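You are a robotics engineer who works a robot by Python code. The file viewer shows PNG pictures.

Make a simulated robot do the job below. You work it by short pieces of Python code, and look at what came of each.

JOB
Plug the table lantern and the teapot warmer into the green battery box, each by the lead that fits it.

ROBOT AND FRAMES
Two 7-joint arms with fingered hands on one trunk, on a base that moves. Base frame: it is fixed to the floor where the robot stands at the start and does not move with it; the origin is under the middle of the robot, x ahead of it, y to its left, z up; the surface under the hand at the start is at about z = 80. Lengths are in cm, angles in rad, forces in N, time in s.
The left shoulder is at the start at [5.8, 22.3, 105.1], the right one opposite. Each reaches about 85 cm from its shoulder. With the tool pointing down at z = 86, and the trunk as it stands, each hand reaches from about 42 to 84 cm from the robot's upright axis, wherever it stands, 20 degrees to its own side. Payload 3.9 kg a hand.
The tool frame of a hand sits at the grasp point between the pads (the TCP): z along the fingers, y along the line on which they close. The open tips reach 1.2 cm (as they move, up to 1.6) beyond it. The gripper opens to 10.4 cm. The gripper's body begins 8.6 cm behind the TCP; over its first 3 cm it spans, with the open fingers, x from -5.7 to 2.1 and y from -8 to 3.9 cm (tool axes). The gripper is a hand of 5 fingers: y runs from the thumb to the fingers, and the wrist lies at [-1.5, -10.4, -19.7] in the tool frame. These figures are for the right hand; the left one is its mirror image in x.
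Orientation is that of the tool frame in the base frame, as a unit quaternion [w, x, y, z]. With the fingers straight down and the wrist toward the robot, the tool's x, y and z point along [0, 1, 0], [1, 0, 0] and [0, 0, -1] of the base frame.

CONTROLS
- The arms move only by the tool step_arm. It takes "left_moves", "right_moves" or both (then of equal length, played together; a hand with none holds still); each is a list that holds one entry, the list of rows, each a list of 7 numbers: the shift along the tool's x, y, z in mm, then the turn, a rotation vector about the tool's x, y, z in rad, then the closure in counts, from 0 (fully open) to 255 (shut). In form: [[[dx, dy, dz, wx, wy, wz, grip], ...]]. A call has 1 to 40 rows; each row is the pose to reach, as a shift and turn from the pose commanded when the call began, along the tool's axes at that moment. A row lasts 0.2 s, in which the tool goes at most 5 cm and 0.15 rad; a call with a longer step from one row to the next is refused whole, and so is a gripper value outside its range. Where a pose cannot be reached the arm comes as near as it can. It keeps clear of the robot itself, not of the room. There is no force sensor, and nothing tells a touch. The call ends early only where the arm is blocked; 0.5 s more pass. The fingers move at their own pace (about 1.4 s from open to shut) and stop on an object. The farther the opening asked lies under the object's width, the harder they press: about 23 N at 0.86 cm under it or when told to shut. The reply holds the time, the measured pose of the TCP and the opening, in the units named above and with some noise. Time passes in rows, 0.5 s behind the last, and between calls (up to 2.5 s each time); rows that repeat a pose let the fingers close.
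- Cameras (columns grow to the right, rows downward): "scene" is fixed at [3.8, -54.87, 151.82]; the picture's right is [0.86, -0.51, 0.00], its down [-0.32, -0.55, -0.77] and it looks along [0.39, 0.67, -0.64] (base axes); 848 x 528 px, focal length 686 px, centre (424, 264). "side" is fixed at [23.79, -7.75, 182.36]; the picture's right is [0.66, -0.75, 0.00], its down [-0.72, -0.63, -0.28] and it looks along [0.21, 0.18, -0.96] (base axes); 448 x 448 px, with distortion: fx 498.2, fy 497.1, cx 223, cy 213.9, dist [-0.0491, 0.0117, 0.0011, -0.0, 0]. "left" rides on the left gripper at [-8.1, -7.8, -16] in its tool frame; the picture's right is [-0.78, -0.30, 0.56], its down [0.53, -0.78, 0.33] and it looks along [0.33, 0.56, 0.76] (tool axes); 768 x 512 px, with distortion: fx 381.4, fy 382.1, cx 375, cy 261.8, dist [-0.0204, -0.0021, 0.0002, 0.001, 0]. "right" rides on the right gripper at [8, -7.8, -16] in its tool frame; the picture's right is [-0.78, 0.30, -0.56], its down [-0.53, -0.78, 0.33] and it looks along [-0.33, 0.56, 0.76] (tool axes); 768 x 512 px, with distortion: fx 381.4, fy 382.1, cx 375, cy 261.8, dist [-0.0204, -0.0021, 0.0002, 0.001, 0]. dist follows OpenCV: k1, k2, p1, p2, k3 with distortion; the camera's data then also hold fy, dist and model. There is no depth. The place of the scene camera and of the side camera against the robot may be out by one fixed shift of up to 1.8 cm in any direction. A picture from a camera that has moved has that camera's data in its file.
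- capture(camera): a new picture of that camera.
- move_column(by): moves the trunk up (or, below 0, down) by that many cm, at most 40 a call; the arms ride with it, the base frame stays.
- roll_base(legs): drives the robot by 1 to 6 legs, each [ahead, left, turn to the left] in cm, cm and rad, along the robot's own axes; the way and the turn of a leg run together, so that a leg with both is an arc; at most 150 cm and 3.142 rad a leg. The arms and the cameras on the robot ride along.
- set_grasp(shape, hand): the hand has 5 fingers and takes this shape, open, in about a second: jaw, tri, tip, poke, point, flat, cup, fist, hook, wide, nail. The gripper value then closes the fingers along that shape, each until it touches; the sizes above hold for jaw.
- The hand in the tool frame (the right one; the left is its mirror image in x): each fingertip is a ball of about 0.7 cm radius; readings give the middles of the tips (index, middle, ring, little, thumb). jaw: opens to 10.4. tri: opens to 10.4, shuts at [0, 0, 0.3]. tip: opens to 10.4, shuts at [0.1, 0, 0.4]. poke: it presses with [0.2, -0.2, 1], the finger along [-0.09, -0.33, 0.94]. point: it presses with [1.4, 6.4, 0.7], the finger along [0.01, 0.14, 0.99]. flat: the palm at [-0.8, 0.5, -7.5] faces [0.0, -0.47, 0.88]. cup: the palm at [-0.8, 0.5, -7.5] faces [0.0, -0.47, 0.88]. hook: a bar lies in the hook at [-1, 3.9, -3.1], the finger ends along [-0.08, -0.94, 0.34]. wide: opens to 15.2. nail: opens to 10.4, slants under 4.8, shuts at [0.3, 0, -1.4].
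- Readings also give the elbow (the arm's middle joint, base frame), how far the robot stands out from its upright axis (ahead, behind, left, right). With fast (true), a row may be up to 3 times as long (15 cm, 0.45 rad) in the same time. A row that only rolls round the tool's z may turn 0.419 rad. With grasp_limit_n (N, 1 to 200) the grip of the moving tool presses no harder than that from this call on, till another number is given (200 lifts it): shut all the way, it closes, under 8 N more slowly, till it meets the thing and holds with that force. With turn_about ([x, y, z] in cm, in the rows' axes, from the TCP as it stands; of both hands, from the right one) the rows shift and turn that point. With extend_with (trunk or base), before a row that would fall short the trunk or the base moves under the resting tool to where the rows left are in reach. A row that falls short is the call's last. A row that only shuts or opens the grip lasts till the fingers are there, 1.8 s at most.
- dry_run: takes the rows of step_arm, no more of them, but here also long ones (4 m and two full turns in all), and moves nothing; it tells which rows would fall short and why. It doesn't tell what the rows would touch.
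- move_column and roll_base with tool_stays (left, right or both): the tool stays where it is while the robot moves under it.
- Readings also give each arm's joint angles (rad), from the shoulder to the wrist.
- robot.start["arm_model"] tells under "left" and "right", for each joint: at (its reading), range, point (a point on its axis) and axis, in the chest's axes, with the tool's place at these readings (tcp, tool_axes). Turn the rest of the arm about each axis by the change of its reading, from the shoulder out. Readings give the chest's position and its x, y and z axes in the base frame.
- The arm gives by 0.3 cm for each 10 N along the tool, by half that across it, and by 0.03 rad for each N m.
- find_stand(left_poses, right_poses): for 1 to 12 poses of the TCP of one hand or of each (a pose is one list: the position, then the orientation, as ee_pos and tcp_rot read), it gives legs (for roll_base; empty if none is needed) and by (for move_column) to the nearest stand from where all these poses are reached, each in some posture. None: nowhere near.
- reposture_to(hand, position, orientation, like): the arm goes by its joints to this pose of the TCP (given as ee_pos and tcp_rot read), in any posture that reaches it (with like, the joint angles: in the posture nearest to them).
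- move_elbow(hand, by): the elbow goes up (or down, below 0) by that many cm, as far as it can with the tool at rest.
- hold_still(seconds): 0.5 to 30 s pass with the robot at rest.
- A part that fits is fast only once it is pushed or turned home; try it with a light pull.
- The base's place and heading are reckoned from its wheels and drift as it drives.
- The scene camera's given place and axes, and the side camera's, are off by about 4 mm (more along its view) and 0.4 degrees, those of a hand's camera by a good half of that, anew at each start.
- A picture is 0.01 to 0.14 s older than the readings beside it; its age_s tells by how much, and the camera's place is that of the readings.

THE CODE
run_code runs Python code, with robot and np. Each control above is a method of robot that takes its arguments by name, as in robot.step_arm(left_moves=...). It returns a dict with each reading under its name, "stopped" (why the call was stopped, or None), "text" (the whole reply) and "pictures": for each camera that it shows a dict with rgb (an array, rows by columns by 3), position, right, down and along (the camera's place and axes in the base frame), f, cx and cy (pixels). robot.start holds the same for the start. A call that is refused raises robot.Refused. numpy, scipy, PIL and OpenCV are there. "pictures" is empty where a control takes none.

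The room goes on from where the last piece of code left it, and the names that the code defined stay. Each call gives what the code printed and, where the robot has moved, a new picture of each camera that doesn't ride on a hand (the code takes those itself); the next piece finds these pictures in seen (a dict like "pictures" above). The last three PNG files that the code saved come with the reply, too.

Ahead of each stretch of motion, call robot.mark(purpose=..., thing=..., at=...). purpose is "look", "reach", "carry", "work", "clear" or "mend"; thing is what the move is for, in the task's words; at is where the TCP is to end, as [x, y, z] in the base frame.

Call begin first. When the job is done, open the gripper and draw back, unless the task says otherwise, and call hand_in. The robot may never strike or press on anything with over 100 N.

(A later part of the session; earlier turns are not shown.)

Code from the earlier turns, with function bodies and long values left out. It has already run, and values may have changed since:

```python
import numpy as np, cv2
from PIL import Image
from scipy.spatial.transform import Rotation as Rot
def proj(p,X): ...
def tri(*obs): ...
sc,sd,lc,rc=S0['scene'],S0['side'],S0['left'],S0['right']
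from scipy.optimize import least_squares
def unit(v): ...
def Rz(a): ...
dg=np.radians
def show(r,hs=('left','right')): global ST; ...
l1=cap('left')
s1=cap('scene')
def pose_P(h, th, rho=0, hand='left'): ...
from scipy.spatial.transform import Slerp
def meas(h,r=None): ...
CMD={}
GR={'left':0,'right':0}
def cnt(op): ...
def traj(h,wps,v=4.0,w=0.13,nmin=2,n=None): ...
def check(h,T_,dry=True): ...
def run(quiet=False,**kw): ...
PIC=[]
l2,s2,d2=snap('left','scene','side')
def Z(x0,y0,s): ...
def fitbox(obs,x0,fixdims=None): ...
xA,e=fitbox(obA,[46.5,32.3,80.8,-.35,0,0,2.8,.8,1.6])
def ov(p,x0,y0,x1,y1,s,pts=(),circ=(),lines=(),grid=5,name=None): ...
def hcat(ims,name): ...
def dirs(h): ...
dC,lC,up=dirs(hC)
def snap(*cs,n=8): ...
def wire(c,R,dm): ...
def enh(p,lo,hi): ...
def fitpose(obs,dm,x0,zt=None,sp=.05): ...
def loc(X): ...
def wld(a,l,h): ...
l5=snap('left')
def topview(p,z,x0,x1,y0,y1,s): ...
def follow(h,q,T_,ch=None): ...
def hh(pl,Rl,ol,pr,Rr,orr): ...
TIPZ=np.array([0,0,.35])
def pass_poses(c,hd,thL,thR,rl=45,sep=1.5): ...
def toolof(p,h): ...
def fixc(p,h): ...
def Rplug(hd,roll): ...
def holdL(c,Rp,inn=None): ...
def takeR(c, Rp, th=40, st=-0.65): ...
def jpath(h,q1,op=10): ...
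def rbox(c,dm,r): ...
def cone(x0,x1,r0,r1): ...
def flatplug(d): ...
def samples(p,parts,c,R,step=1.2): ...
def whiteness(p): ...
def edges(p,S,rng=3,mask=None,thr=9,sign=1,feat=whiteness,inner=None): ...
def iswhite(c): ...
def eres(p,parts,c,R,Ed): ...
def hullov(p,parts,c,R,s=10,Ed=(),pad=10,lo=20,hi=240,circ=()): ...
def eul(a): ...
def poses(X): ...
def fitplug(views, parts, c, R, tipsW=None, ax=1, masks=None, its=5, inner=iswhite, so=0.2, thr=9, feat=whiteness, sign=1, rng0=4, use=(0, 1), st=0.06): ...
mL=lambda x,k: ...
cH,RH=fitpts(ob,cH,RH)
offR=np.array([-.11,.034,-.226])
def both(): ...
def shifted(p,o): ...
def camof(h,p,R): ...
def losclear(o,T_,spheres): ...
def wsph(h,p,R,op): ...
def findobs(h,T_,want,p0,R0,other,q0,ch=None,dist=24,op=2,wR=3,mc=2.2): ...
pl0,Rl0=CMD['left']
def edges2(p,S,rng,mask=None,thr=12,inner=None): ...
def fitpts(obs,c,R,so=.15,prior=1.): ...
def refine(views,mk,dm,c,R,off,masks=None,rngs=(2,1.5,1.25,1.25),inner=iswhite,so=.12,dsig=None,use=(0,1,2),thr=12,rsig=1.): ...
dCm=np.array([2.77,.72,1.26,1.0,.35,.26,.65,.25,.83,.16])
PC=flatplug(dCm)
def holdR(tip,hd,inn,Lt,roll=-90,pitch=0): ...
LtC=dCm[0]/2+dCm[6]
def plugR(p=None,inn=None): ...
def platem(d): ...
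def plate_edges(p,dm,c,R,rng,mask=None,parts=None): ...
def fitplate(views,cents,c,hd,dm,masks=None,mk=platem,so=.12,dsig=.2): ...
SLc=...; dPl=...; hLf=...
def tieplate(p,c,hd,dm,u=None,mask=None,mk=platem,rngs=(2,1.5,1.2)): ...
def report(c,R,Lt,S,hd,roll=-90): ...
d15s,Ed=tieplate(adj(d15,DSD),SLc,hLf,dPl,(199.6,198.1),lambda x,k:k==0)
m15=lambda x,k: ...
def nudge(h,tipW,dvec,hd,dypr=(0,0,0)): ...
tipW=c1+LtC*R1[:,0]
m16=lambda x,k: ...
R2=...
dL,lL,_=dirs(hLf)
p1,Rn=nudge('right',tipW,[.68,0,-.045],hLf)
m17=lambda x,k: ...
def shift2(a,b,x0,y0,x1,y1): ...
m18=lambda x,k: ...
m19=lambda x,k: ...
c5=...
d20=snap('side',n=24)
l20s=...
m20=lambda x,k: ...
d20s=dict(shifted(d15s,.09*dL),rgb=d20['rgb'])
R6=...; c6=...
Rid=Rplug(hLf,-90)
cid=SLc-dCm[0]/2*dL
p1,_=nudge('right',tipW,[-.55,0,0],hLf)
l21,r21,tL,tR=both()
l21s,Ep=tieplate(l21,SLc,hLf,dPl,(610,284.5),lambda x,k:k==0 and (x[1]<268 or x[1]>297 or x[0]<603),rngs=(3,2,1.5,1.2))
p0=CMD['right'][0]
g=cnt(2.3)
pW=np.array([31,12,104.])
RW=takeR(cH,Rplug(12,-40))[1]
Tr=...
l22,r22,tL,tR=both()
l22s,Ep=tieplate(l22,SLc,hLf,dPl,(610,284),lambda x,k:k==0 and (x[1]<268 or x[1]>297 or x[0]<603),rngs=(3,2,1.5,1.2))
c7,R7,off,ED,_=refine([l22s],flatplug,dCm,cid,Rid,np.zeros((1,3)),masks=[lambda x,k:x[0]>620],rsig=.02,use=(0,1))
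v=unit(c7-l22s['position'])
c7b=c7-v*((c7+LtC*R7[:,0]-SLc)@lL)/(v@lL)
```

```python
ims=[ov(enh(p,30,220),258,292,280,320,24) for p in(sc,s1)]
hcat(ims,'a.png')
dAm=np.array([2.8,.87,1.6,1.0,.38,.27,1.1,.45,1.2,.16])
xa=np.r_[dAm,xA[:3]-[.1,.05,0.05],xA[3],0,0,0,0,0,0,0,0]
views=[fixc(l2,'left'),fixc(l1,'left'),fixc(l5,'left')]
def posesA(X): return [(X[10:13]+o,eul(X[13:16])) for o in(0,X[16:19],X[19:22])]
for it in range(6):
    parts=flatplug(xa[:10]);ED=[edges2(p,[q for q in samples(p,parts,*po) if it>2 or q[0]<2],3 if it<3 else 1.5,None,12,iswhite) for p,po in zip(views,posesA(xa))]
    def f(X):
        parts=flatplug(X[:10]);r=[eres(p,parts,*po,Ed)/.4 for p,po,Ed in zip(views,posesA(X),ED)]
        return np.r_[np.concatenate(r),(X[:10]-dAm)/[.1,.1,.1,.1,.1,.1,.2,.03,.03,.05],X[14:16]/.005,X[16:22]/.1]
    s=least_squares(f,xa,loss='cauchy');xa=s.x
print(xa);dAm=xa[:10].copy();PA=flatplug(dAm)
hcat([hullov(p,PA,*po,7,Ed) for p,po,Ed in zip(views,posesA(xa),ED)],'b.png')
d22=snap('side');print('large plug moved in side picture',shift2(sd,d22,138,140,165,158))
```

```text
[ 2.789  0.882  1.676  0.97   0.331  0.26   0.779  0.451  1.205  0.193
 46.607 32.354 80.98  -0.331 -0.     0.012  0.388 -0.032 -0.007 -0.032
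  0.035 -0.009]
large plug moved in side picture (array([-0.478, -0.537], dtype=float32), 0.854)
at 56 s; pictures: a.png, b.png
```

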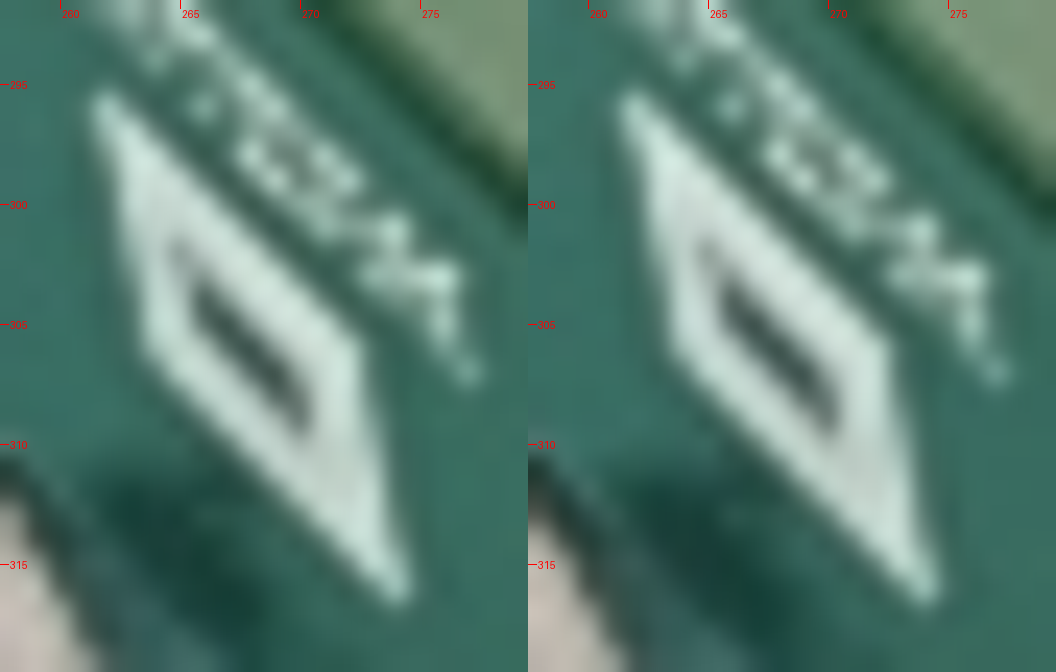

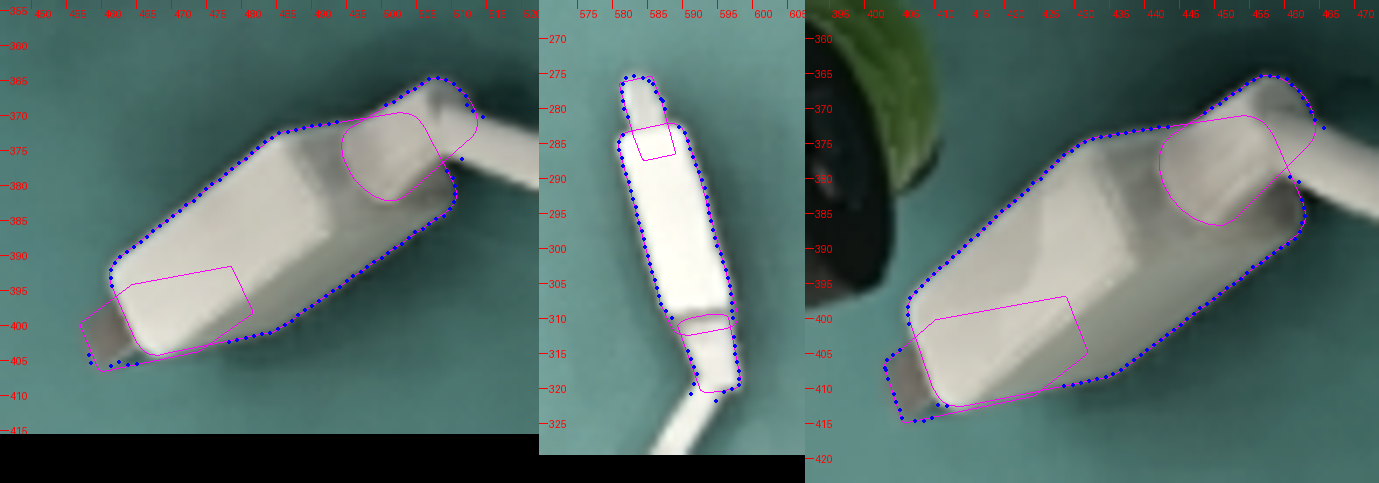

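```python
dAm[6]=.85;PA=flatplug(dAm);LtA=dAm[0]/2+dAm[6]
cA=xa[10:13]+[0.02,.15,0];hA=np.degrees(xa[13]);dA,lA,_=dirs(hA)
RP=pose_P(hA,5,0);pP=cA+.8*dA+.1*up-RP@np.array([0,0,.33]);E=np.array([-.05,.05,.2])
robot.mark(purpose='reach',thing='large plug of the white lead',at=list(map(float,pP)))
Sl=Slerp([0,1],Rot.from_matrix([CMD['left'][1],RP]))
Tl=traj('left',[(pP+[1.2,0,6],Sl(.75).as_matrix(),cnt(2.6)),(pP+2.5*up,RP),(pP+.15*up-E,RP)],v=2.5,w=.12);check('left',Tl)
print([hh(p,R_,2.6,*meas('right'),2.6)[0] for p,R_,g in Tl])
run(left=Tl)
l23,r23,tL,tR=both()
c,R,off,ED,_=refine([l23],flatplug,dAm,cA,Rz(dg(hA)),np.zeros((1,3)),rngs=(5,4,3,1.5,1.25),rsig=.02,use=(0,1),masks=[lambda x,k:not(x[1]>343 and x[0]<415)])
v=unit(c-l23['position']);c=c-v*(c[2]-cA[2]-.05)/v[2]
print('tips in plug frame',(tL-c)@R)
hullov(l23,PA,c,R,8,ED[0],pad=30,circ=[(x,.7) for x in tL]).save('a.png')
```

```text
left 13 rows; clear {'lbase': (3.4, 0), 'candle': (4.7, 0), 'post': (3.5, 0), 'table': (0.3, 12)} q [ 0.75   0.671 -0.509  1.072  1.464 -1.704 -1.838] e 0.0 elbow [ 20.292  41.83  101.537]
every row is in reach
left fingertips at the last pose, as now bent (base frame): [[46.8, 30.5, 81.2], [47.9, 32.5, 86.5], [49.5, 32.2, 87.3], [50.5, 32.0, 88.1], [48.0, 34.0, 81.3]]
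[24.3, 24.54, 24.78, 24.92, 24.94, 24.84, 24.59, 24.14, 23.58, 23.22, 23.38, 24.15, 24.63]
t 58.9 stopped None
left [47.3, 32.3, 81.59] [0.008, 0.985, -0.165, 0.04] open 2.38 
  tips [[-0.08, 1.98, 0.38], [0.81, -0.42, -4.82], [2.51, -0.71, -5.49], [3.65, -0.88, -6.18], [0.01, -2.09, 0.28]] 
  q [0.747, 0.682, -0.511, 1.094, 1.477, -1.707, -1.822] elbow [20.24, 42.17, 101.68]
left err [-0.106  0.096  0.231] rot [-1.  6. -1.] mrad open 2.38
fit c [46.647 32.373 80.965] ypr [-19.445  -1.45   -6.398] off [] n [113] med 0.08 sig [0.023 0.044 0.069] [0.387 0.793 0.416] dims []
tips in plug frame [[ 0.63  -1.915 -0.071]
 [ 0.684  2.121  0.468]]
at 59 s; pictures: scene, side, a.png
```

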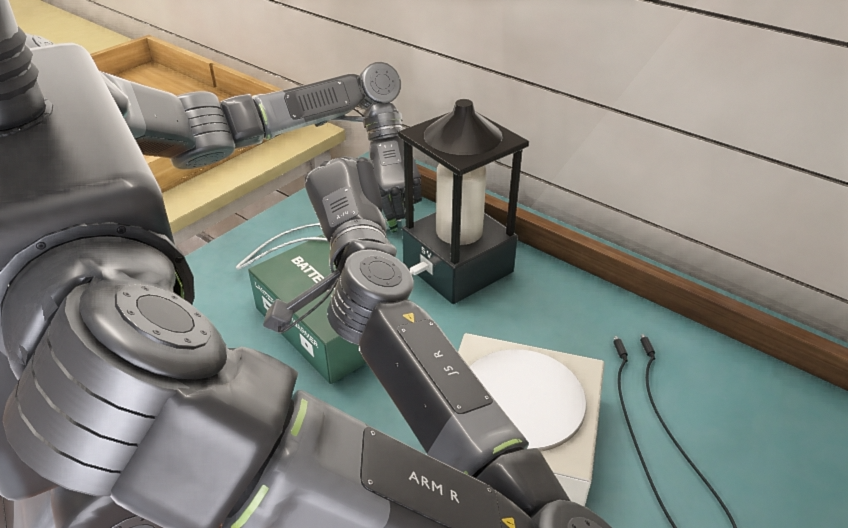

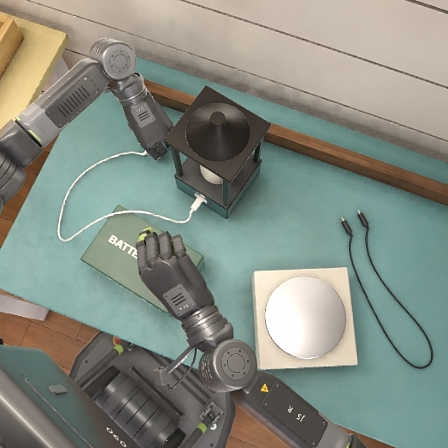

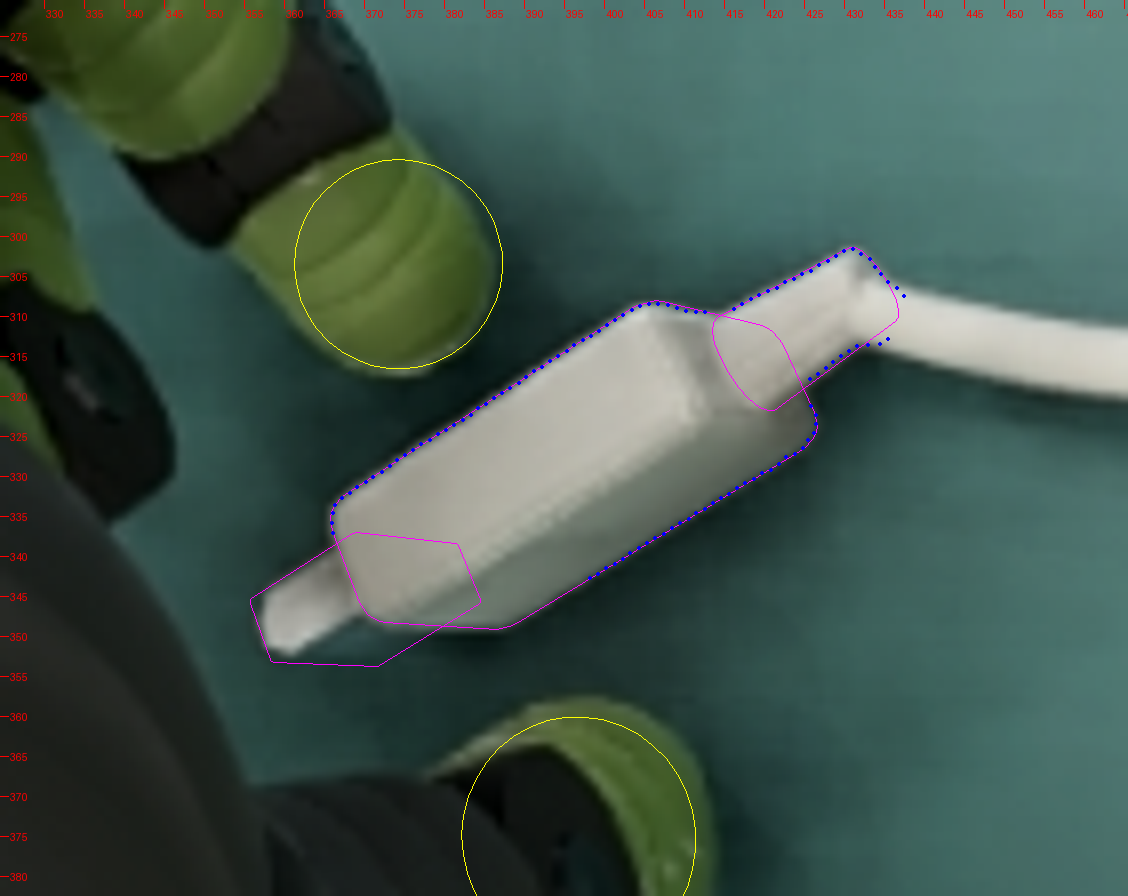

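```python
p0=CMD['left'][0];ctr=p0+RP@TIPZ;RP2=pose_P(hA,5,-7);p1=ctr-RP2@TIPZ+.15*dA-.12*up+.03*lA;g=GR['left']
run(left=traj('left',[(p1,RP2)],n=3)+[(p1,RP2,255)],grasp_limit_n=12)
l24=fixc(snap('left'),'left')
Sl=Slerp([0,1],Rot.from_matrix([RP2,Rl0]))
Tl=traj('left',[(p1+[-.4,.1,2.2],RP2),(np.array([39.5,29.5,90]),Sl(.35).as_matrix()),(pl0+[0,1,0],Rl0)],v=3,w=.11);check('left',Tl,False)
print([hh(p,R_,1,*meas('right'),2.6)[0] for p,R_,g in Tl])
ov(enh(l24,20,220),345,290,445,390,8,name='a.png')
```

```text
t 61.4 stopped None
left [47.59, 32.29, 81.59] [0.067, 0.984, -0.162, 0.033] open 0.52 
  tips [[-0.1, 0.89, 0.4], [0.76, -0.28, -5.33], [2.54, -0.72, -6.06], [3.58, -0.86, -6.61], [0.0, -0.84, 0.26]] 
  q [0.78, 0.649, -0.487, 0.946, 1.538, -1.754, -1.909] elbow [21.53, 41.45, 101.65]
left err [0.018 0.066 0.354] rot [ 1. -0. -1.] mrad open 0.52
left 12 rows; clear {'lbase': (5.4, 0), 'roof': (5.1, 11), 'post': (5.3, 3), 'table': (1.1, 0), 'yellow': (4.9, 11)} q [-0.079  0.783  0.224  1.973  2.124 -1.202 -1.043] e 0.0 elbow [ 1.188 45.672 97.047]
[25.05, 24.06, 22.28, 20.09, 18.06, 16.61, 15.22, 13.47, 11.78, 10.24, 9.14, 8.6]
at 61 s; pictures: scene, side, a.png
```

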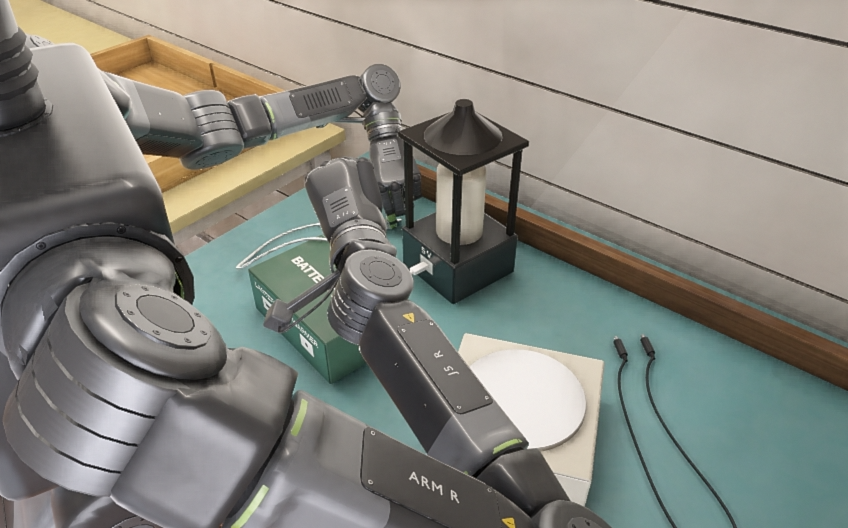

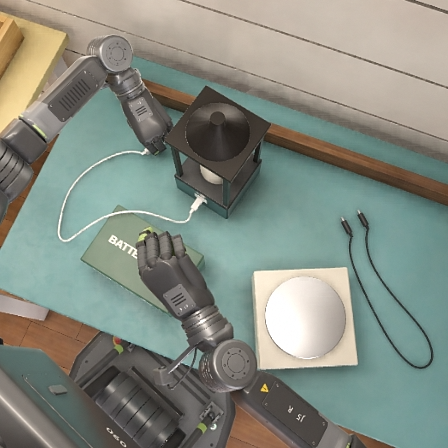

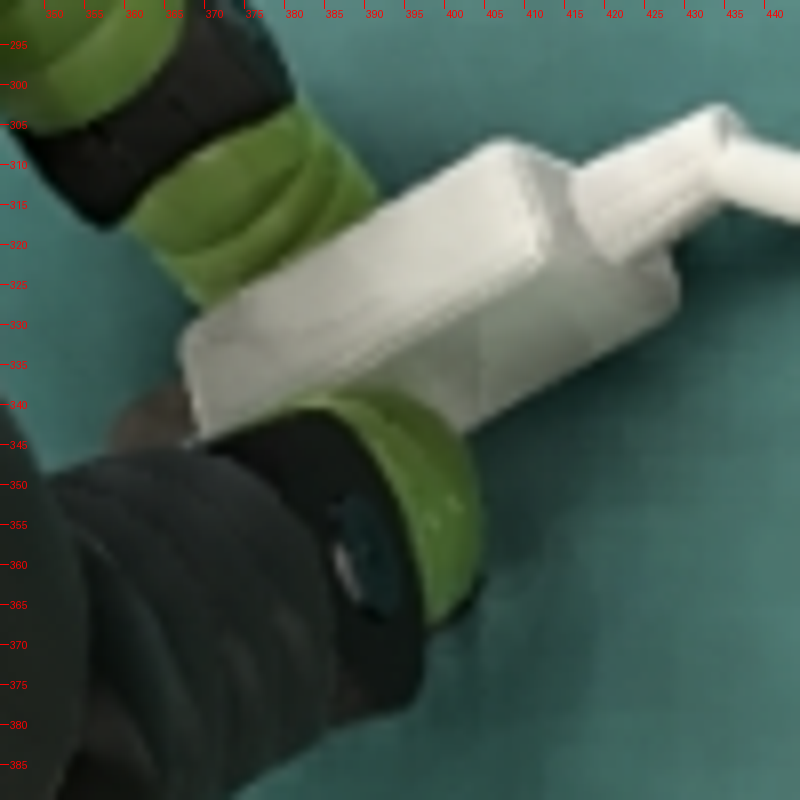

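```python
robot.mark(purpose='carry',thing='large plug of the white lead',at=list(map(float,pl0+[0,1,0])))
run(left=Tl)
l25,r25,tL,tR=both()
pt23,Rt23=toolof(PIC[l23['id']],'left');pt,Rt=toolof(PIC[l25['id']],'left')
Rg=Rt@pose_P(0,5,0).T;cg=tL.mean(0)-.8*Rg[:,0]-.1*Rg[:,2]
hcat([hullov(l25,PA,cg,Rg,9,pad=14),hullov(r25,PA,cg+offR,Rg,11,pad=14,lo=60,hi=255)],'a.png')
hcat([Image.fromarray(l25['rgb']),Image.fromarray(r25['rgb'])],'b.png')
```

```text
t 64.8 stopped None
left [34.87, 21.99, 99.4] [0.384, 0.908, 0.168, 0.015] open 0.51 
  tips [[-0.1, 0.89, 0.4], [0.81, -0.24, -5.92], [2.54, -0.41, -6.59], [3.69, -0.56, -7.09], [0.0, -0.84, 0.26]] 
  q [-0.073, 0.784, 0.222, 1.986, 2.114, -1.197, -1.03] elbow [1.49, 45.68, 97.09]
left err [ 0.049 -0.198 -0.002] rot [ 5. -2.  0.] mrad open 0.51
at 65 s; pictures: scene, side, a.png, b.png
```

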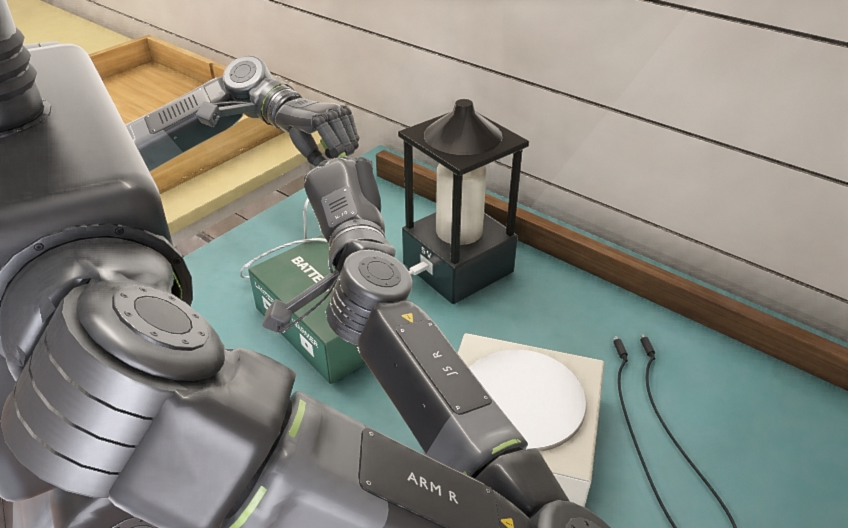

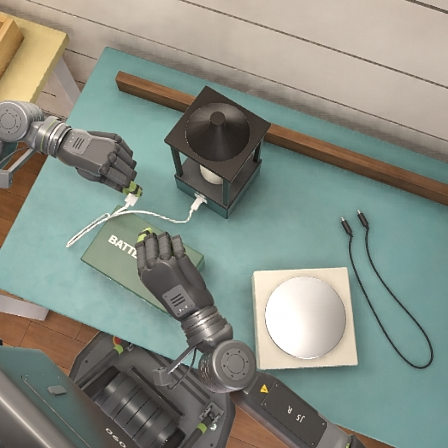

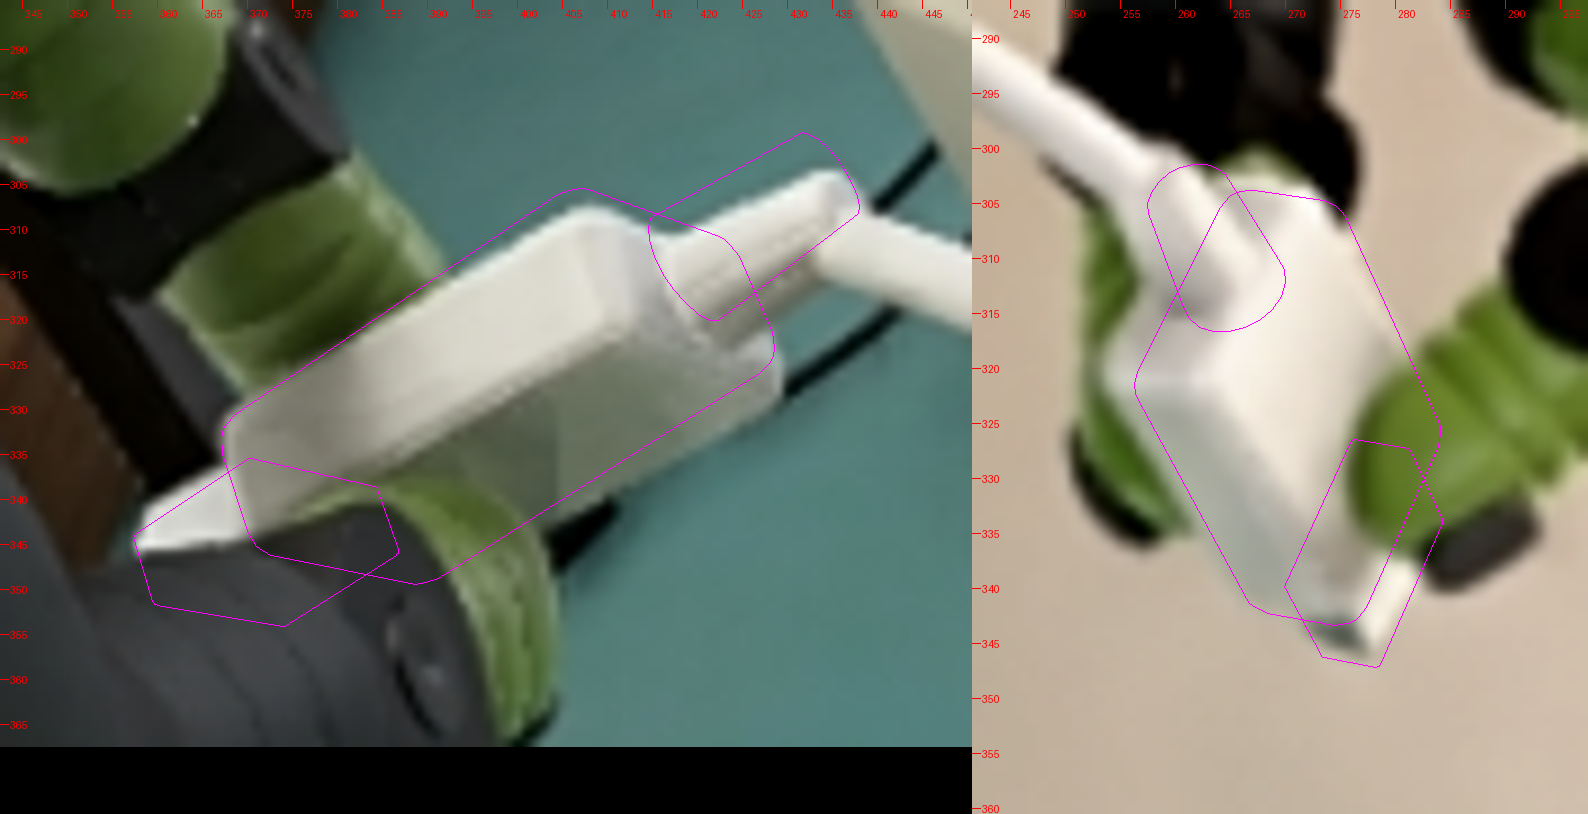

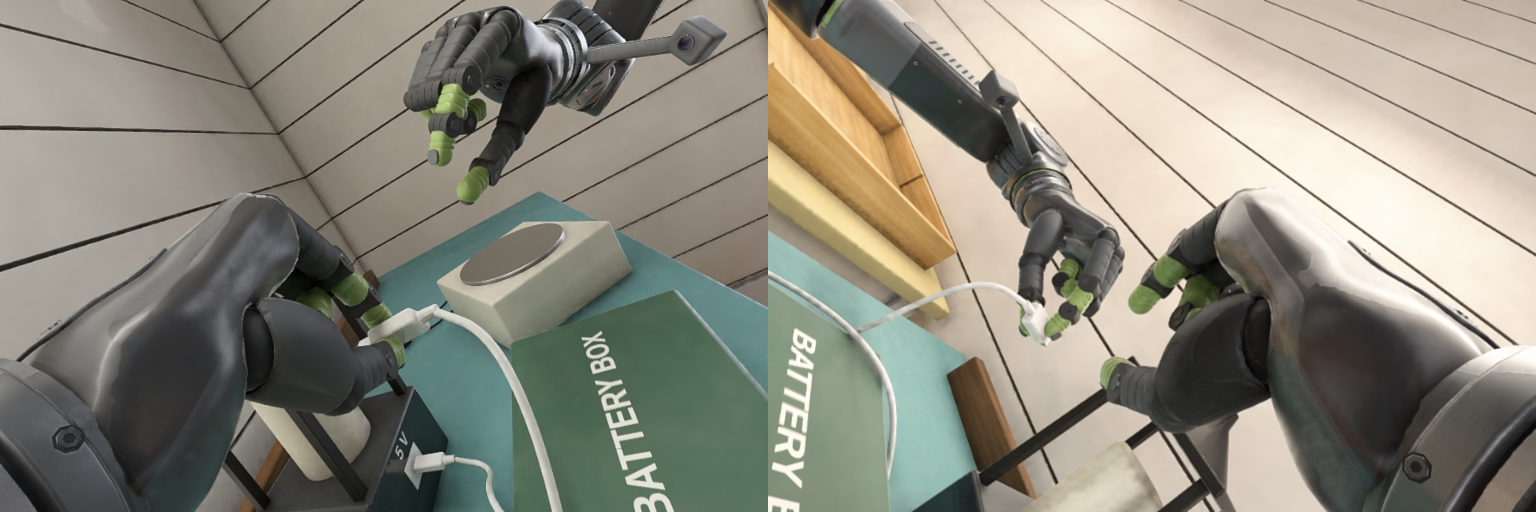

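```python
hA_=np.array([1.34,.38,.78])
zl=Z(343,285,9);zr=lambda X,Y:Z(242,287,11)(X-972,Y)
ob=[(l25,[-2.37,0,0],zl(843,205)),(l25,hA_*[-1,-1,1],zl(592,200)),(l25,hA_*[-1,1,-1],zl(790,392)),(l25,hA_*[1,-1,1],zl(220,420)),(l25,hA_*[-1,1,1],zl(630,330)),
    (r25,[-2.37,0,0],zr(1160,178)),(r25,hA_*[-1,1,-1],zr(1098,372)),(r25,hA_*[-1,-1,1],zr(1312,185)),(r25,hA_*[-1,-1,-1],zr(1205,385)),(r25,[LtA,-.18,-.55],zr(1372,655))]
c,R,off=fitpts(ob,cg,Rg)
c,R,off,ED,_=refine([l25,r25],flatplug,dAm,c,R,off,masks=[lambda x,k:not(x[1]>337 and x[0]<404),lambda x,k:not(x[0]>275 and 318<x[1]<338) and not(x[0]<262 and x[1]<305)],rngs=(1.5,1.25,1.25),use=(0,1),thr=9)
print('tips',(tL-c)@R)
hcat([hullov(l25,PA,c,R,9,ED[0]),hullov(r25,PA,c+off[1],R,11,ED[1],lo=60,hi=255)],'a.png')
cH2,RH2,offR2=c,R,off[1]
pr,RR=takeR(cH2,RH2,40,-.62);ptL,RtL=toolof(PIC[l25['id']],'left');print(pr,RR[:,2],hh(ptL,RtL,.5,pr,RR,2.5),hh(ptL,RtL,1.7,pr,RR,1.2))
Tr=traj('right',[(pr-RR[:,2]*6+[0,-1,.5],RR),(pr-RR[:,2]*2.0,RR)],n=7);check('right',Tr,False)
```

```text
pts c [34.077 21.716 99.24 ] [ 12.129   7.251 -42.612] [-0.106  0.034 -0.226] max 1.51
fit c [33.957 21.895 99.324] ypr [ 12.299   6.527 -42.478] off [-0.457 -0.794 -0.214] n [112, 56] med 0.1 sig [0.041 0.054 0.025] [0.455 0.198 0.507] dims []
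tips [[ 0.957 -1.023 -0.17 ]
 [ 0.929  0.715 -0.123]]
[33.199 21.527 99.6  ] [ 0.446  0.676 -0.587] (0.45, array([ 0. , -1.3, -1.5]), array([-0.  ,  1.95,  0.3 ])) (0.77, array([ 0.   , -1.784, -1.5  ]), array([-0. ,  1.3,  0.3]))
right 7 rows; clear {} q [ 0.957  0.316 -1.491  2.074 -0.192 -0.477  0.787] e 0.0 elbow [ 27.179 -30.66  101.265]
at 65 s; pictures: a.png
```

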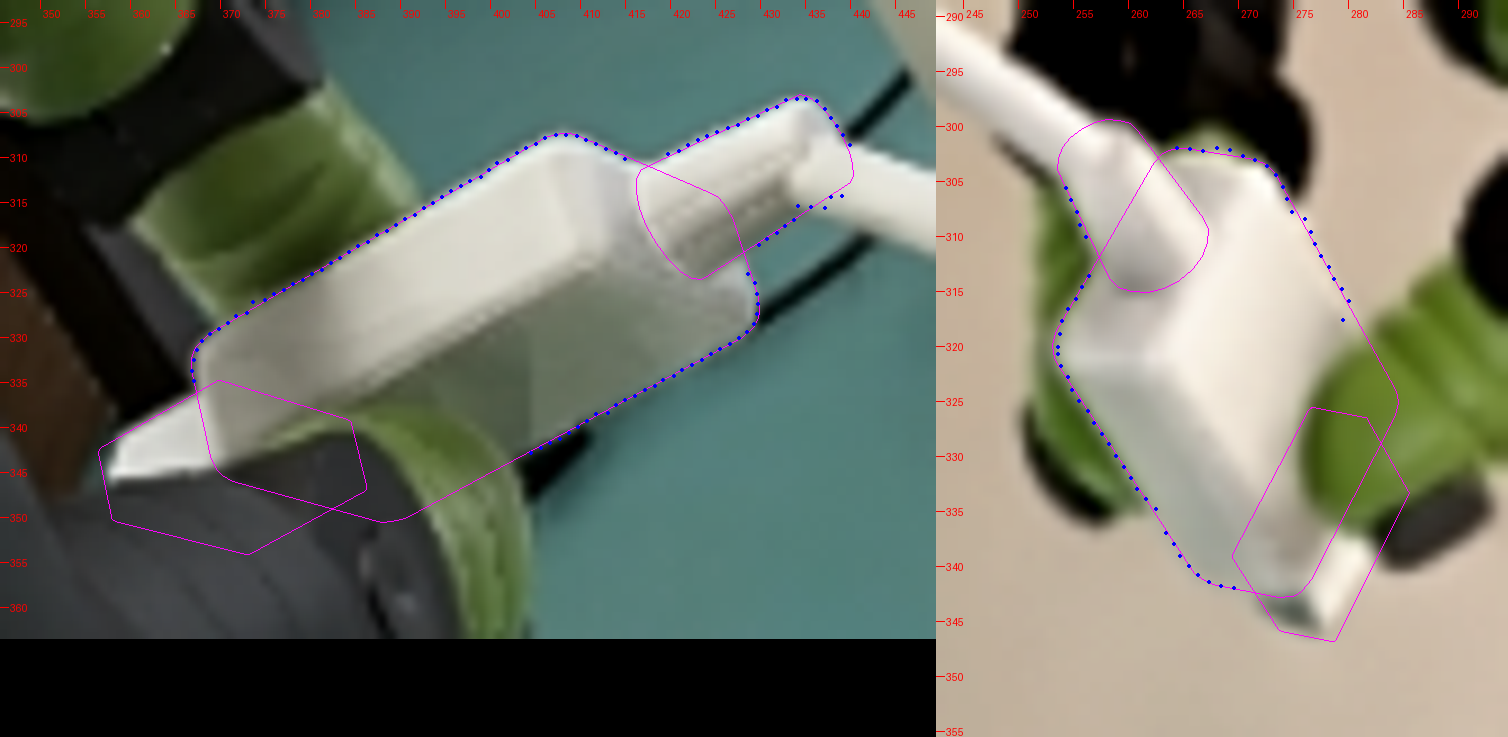

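```python
cH2=np.array([34.05,21.76,99.26]);offR2=np.array([-.106,.034,-.226])
pr,RR=takeR(cH2,RH2,40,-.62);pr=pr-RH2@np.array([.05,-.05,.2])
robot.mark(purpose='reach',thing='large plug of the white lead',at=list(map(float,pr)))
Tr=traj('right',[(pr-RR[:,2]*6+[0,-1,.5],RR),(pr-RR[:,2]*1.8,RR)],n=7)
run(right=Tr)
l26,r26,tL,tR=both()
hcat([hullov(l26,PA,cH2,RH2,6,pad=45,circ=[(x,.7) for x in tR]),hullov(r26,PA,cH2+offR2,RH2,6,pad=45,circ=[(x,.7) for x in tR])],'a.png')
print((tR-cH2)@RH2)
```

```text
t 67.4 stopped None
right [32.49, 20.02, 100.46] [0.223, 0.066, 0.887, 0.398] open 2.54 
  tips [[0.01, 1.99, 0.43], [-0.81, -0.32, -4.86], [-2.47, -0.75, -5.57], [-3.65, -0.91, -6.19], [-0.02, -2.1, 0.33]] 
  q [0.939, 0.325, -1.482, 2.077, -0.195, -0.464, 0.773] elbow [27.13, -30.79, 100.78]
right err [ 0.049 -0.045  0.042] rot [ 5. -1. -3.] mrad open 2.54
[[-1.768 -1.269  1.84 ]
 [-1.817 -1.349 -2.251]]
at 67 s; pictures: scene, side, a.png
```

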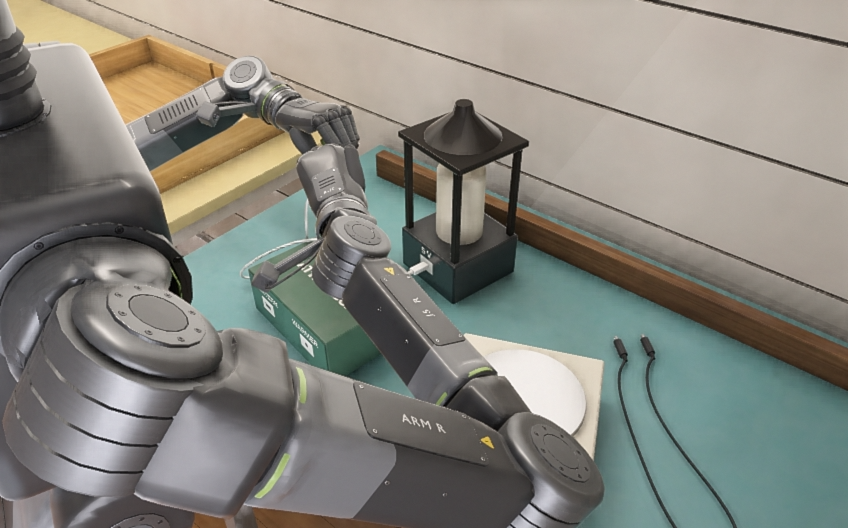

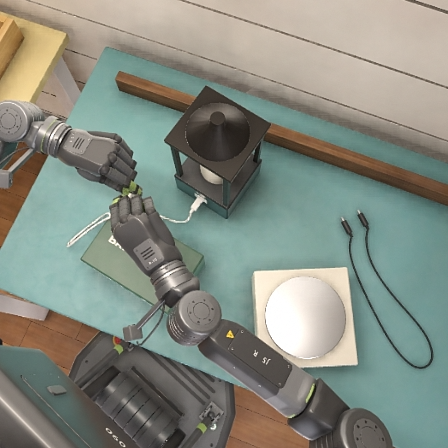

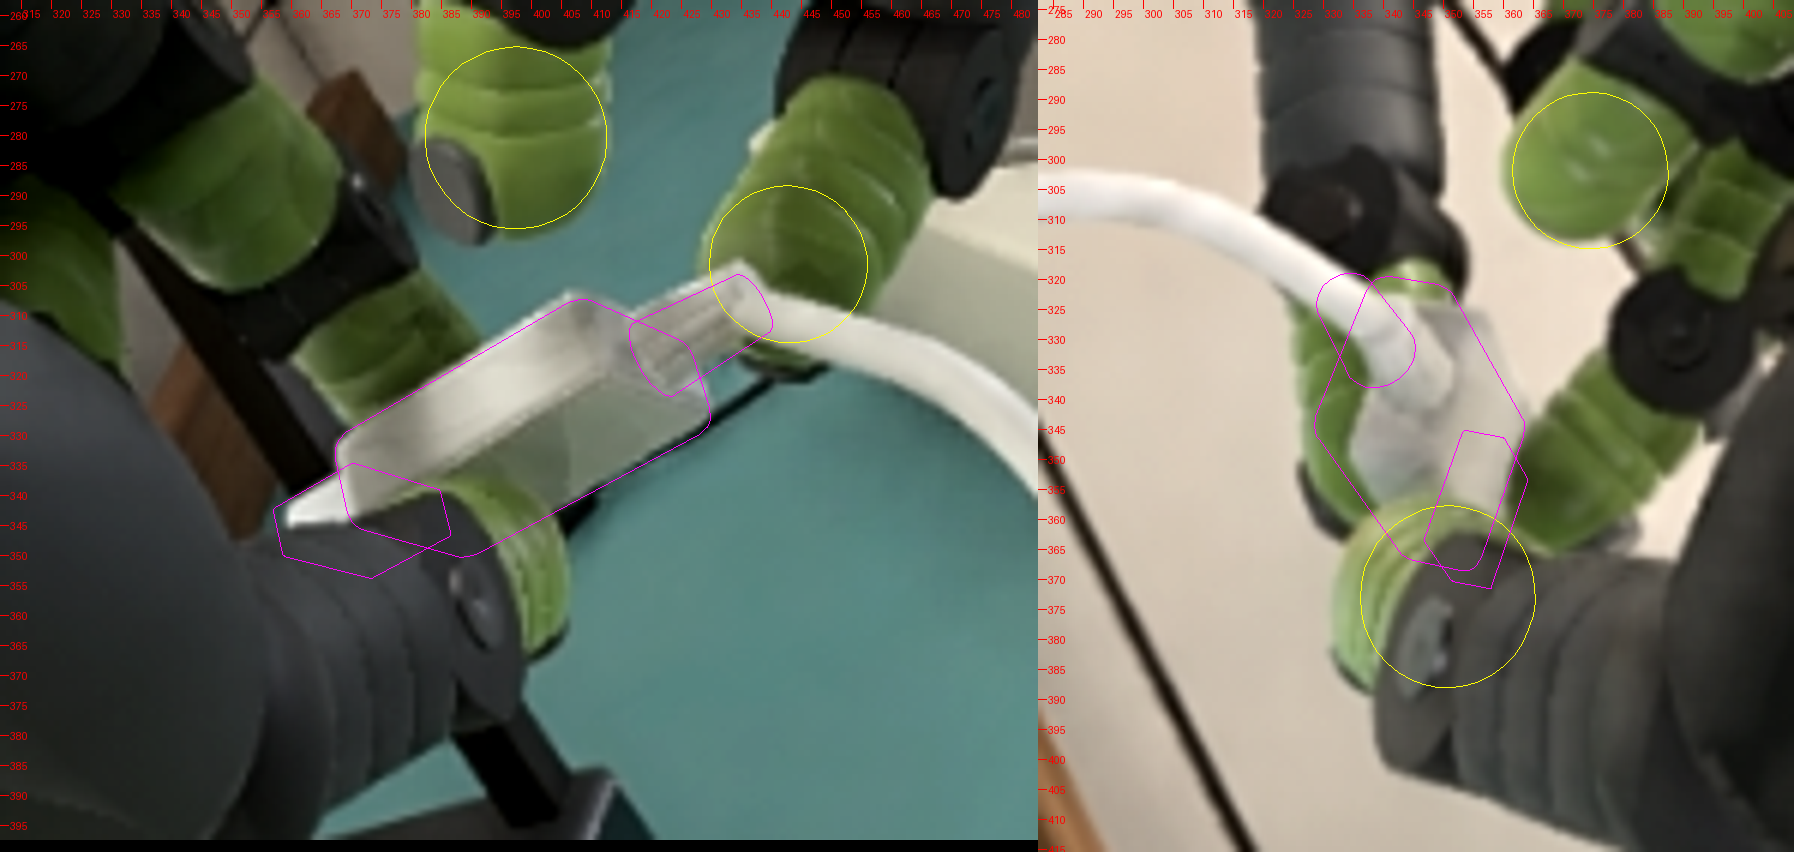

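```python
zl=Z(312,258,6)
ob=[(l26,[-2.37,0,0],zl(755,290)),(l26,hA_*[-1,-1,1],zl(578,290)),(l26,hA_*[-1,1,-1],zl(714,420)),(l26,hA_*[1,-1,1],zl(335,440)),(l26,hA_*[-1,1,1],zl(605,372)),
    (r26,[-2.37,0,0],(340.3,327.7)),(r26,hA_*[-1,-1,1],(355.8,325.5)),(r26,hA_*[-1,1,-1],(333.7,350.5)),(r26,hA_*[-1,-1,-1],(347,352.7))]
c,R,off=fitpts(ob,cH2,RH2)
def retie(c,off,views):
    # keep only the part of each offset across the line of sight
    return [o-unit(c-p['position'])*(o@unit(c-p['position'])) for o,p in zip(off,views)]
c2_,R,off2,ED,_=refine([l26,r26],flatplug,dAm,c,R,off,masks=[lambda x,k:not(x[1]>337 and x[0]<404),lambda x,k:x[1]<353 and not(x[0]<340 and x[1]<328)],rngs=(1.5,1.25,1.25),use=(0,1),thr=9)
hcat([hullov(l26,PA,c2_,R,9,ED[0]),hullov(r26,PA,c2_+off2[1],R,11,ED[1],lo=60,hi=255)],'a.png')
u0=proj(l26,c2_)[0];u1=proj(r26,c2_+off2[1])[0]
for nm,oo in(('same cameras',np.zeros(3)),('offset',offR2)):
    rs=shifted(r26,oo);cc,e=tri((l26,*u0),(rs,*u1));ti,e1=tri((l26,397.2,281.5),(rs,372.7,301.8));tt,e2=tri((l26,442,304),(rs,346.2,370.7))
    print(nm,cc,e,(np.array([ti,tt])-cc)@R,e1,e2,'left tips',(tL-cc)@R)
```

```text
pts c [34.173 21.559 99.206] [ 13.647   7.209 -42.448] [-0.008 -0.028 -0.083] max 0.82
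fit c [33.87  21.925 99.381] ypr [ 13.125   7.969 -43.321] off [ 0.133 -0.517 -0.229] n [114, 49] med 0.16 sig [0.045 0.059 0.028] [0.514 0.233 0.63 ] dims []
same cameras [34.175 21.557 99.161] [0.04, 0.04] [[-1.891 -1.057  2.037]
 [-1.884 -0.933 -1.974]] [0.03, 0.03] [0.06, 0.06] left tips [[ 0.779 -0.877  0.176]
 [ 0.798  0.86   0.251]]
offset [34.221 21.527 99.274] [0.09, 0.09] [[-1.895 -1.07   2.016]
 [-1.883 -0.931 -1.97 ]] [0.09, 0.09] [0.06, 0.06] left tips [[ 0.758 -0.767  0.119]
 [ 0.777  0.969  0.194]]
at 67 s; pictures: a.png
```

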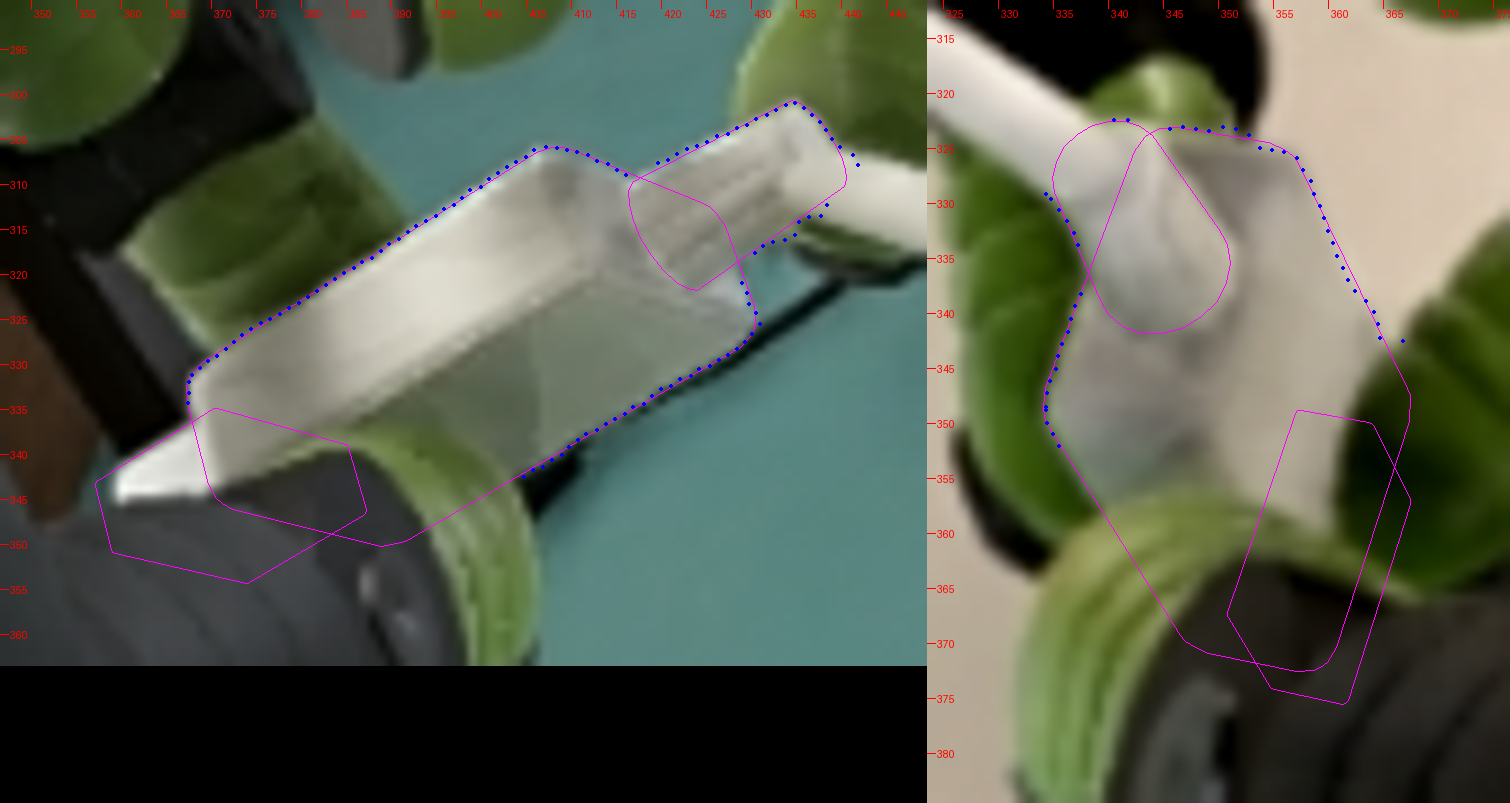

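```python
cH2,RH2=np.array([34.175,21.557,99.161]),R
p1=CMD['right'][0]+RH2@(np.array([-.6,-.08,0])-np.array([-1.89,-1.0,.03]))
run(right=traj('right',[(p1,RR)],n=4)+[(p1,RR,GR['right']),(p1,RR,255)],grasp_limit_n=18)
l27,r27,tL,tR=both()
hcat([hullov(l27,PA,c2_,RH2,8,pad=22),ov(r27,320,290,405,385,9)],'a.png')
print((tR-cH2)@RH2,(tL-cH2)@RH2,ST['left_opening'])
```

```text
t 69.9 stopped None
right [33.51, 21.1, 99.6] [0.222, 0.066, 0.888, 0.398] open 1.19 
  tips [[0.16, 1.24, 0.41], [-0.79, -0.38, -5.35], [-2.47, -0.67, -6.02], [-3.67, -0.83, -6.69], [-0.05, -1.44, 0.31]] 
  q [0.929, 0.298, -1.475, 2.014, -0.202, -0.426, 0.773] elbow [26.84, -30.1, 100.49]
right err [0.06  0.133 0.007] rot [ 4.  2. -2.] mrad open 1.19
[[-0.785 -0.042  1.18 ]
 [-0.676 -0.198 -1.503]] [[ 0.79  -0.887  0.171]
 [ 0.809  0.85   0.246]] 0.45
at 70 s; pictures: scene, side, a.png
```

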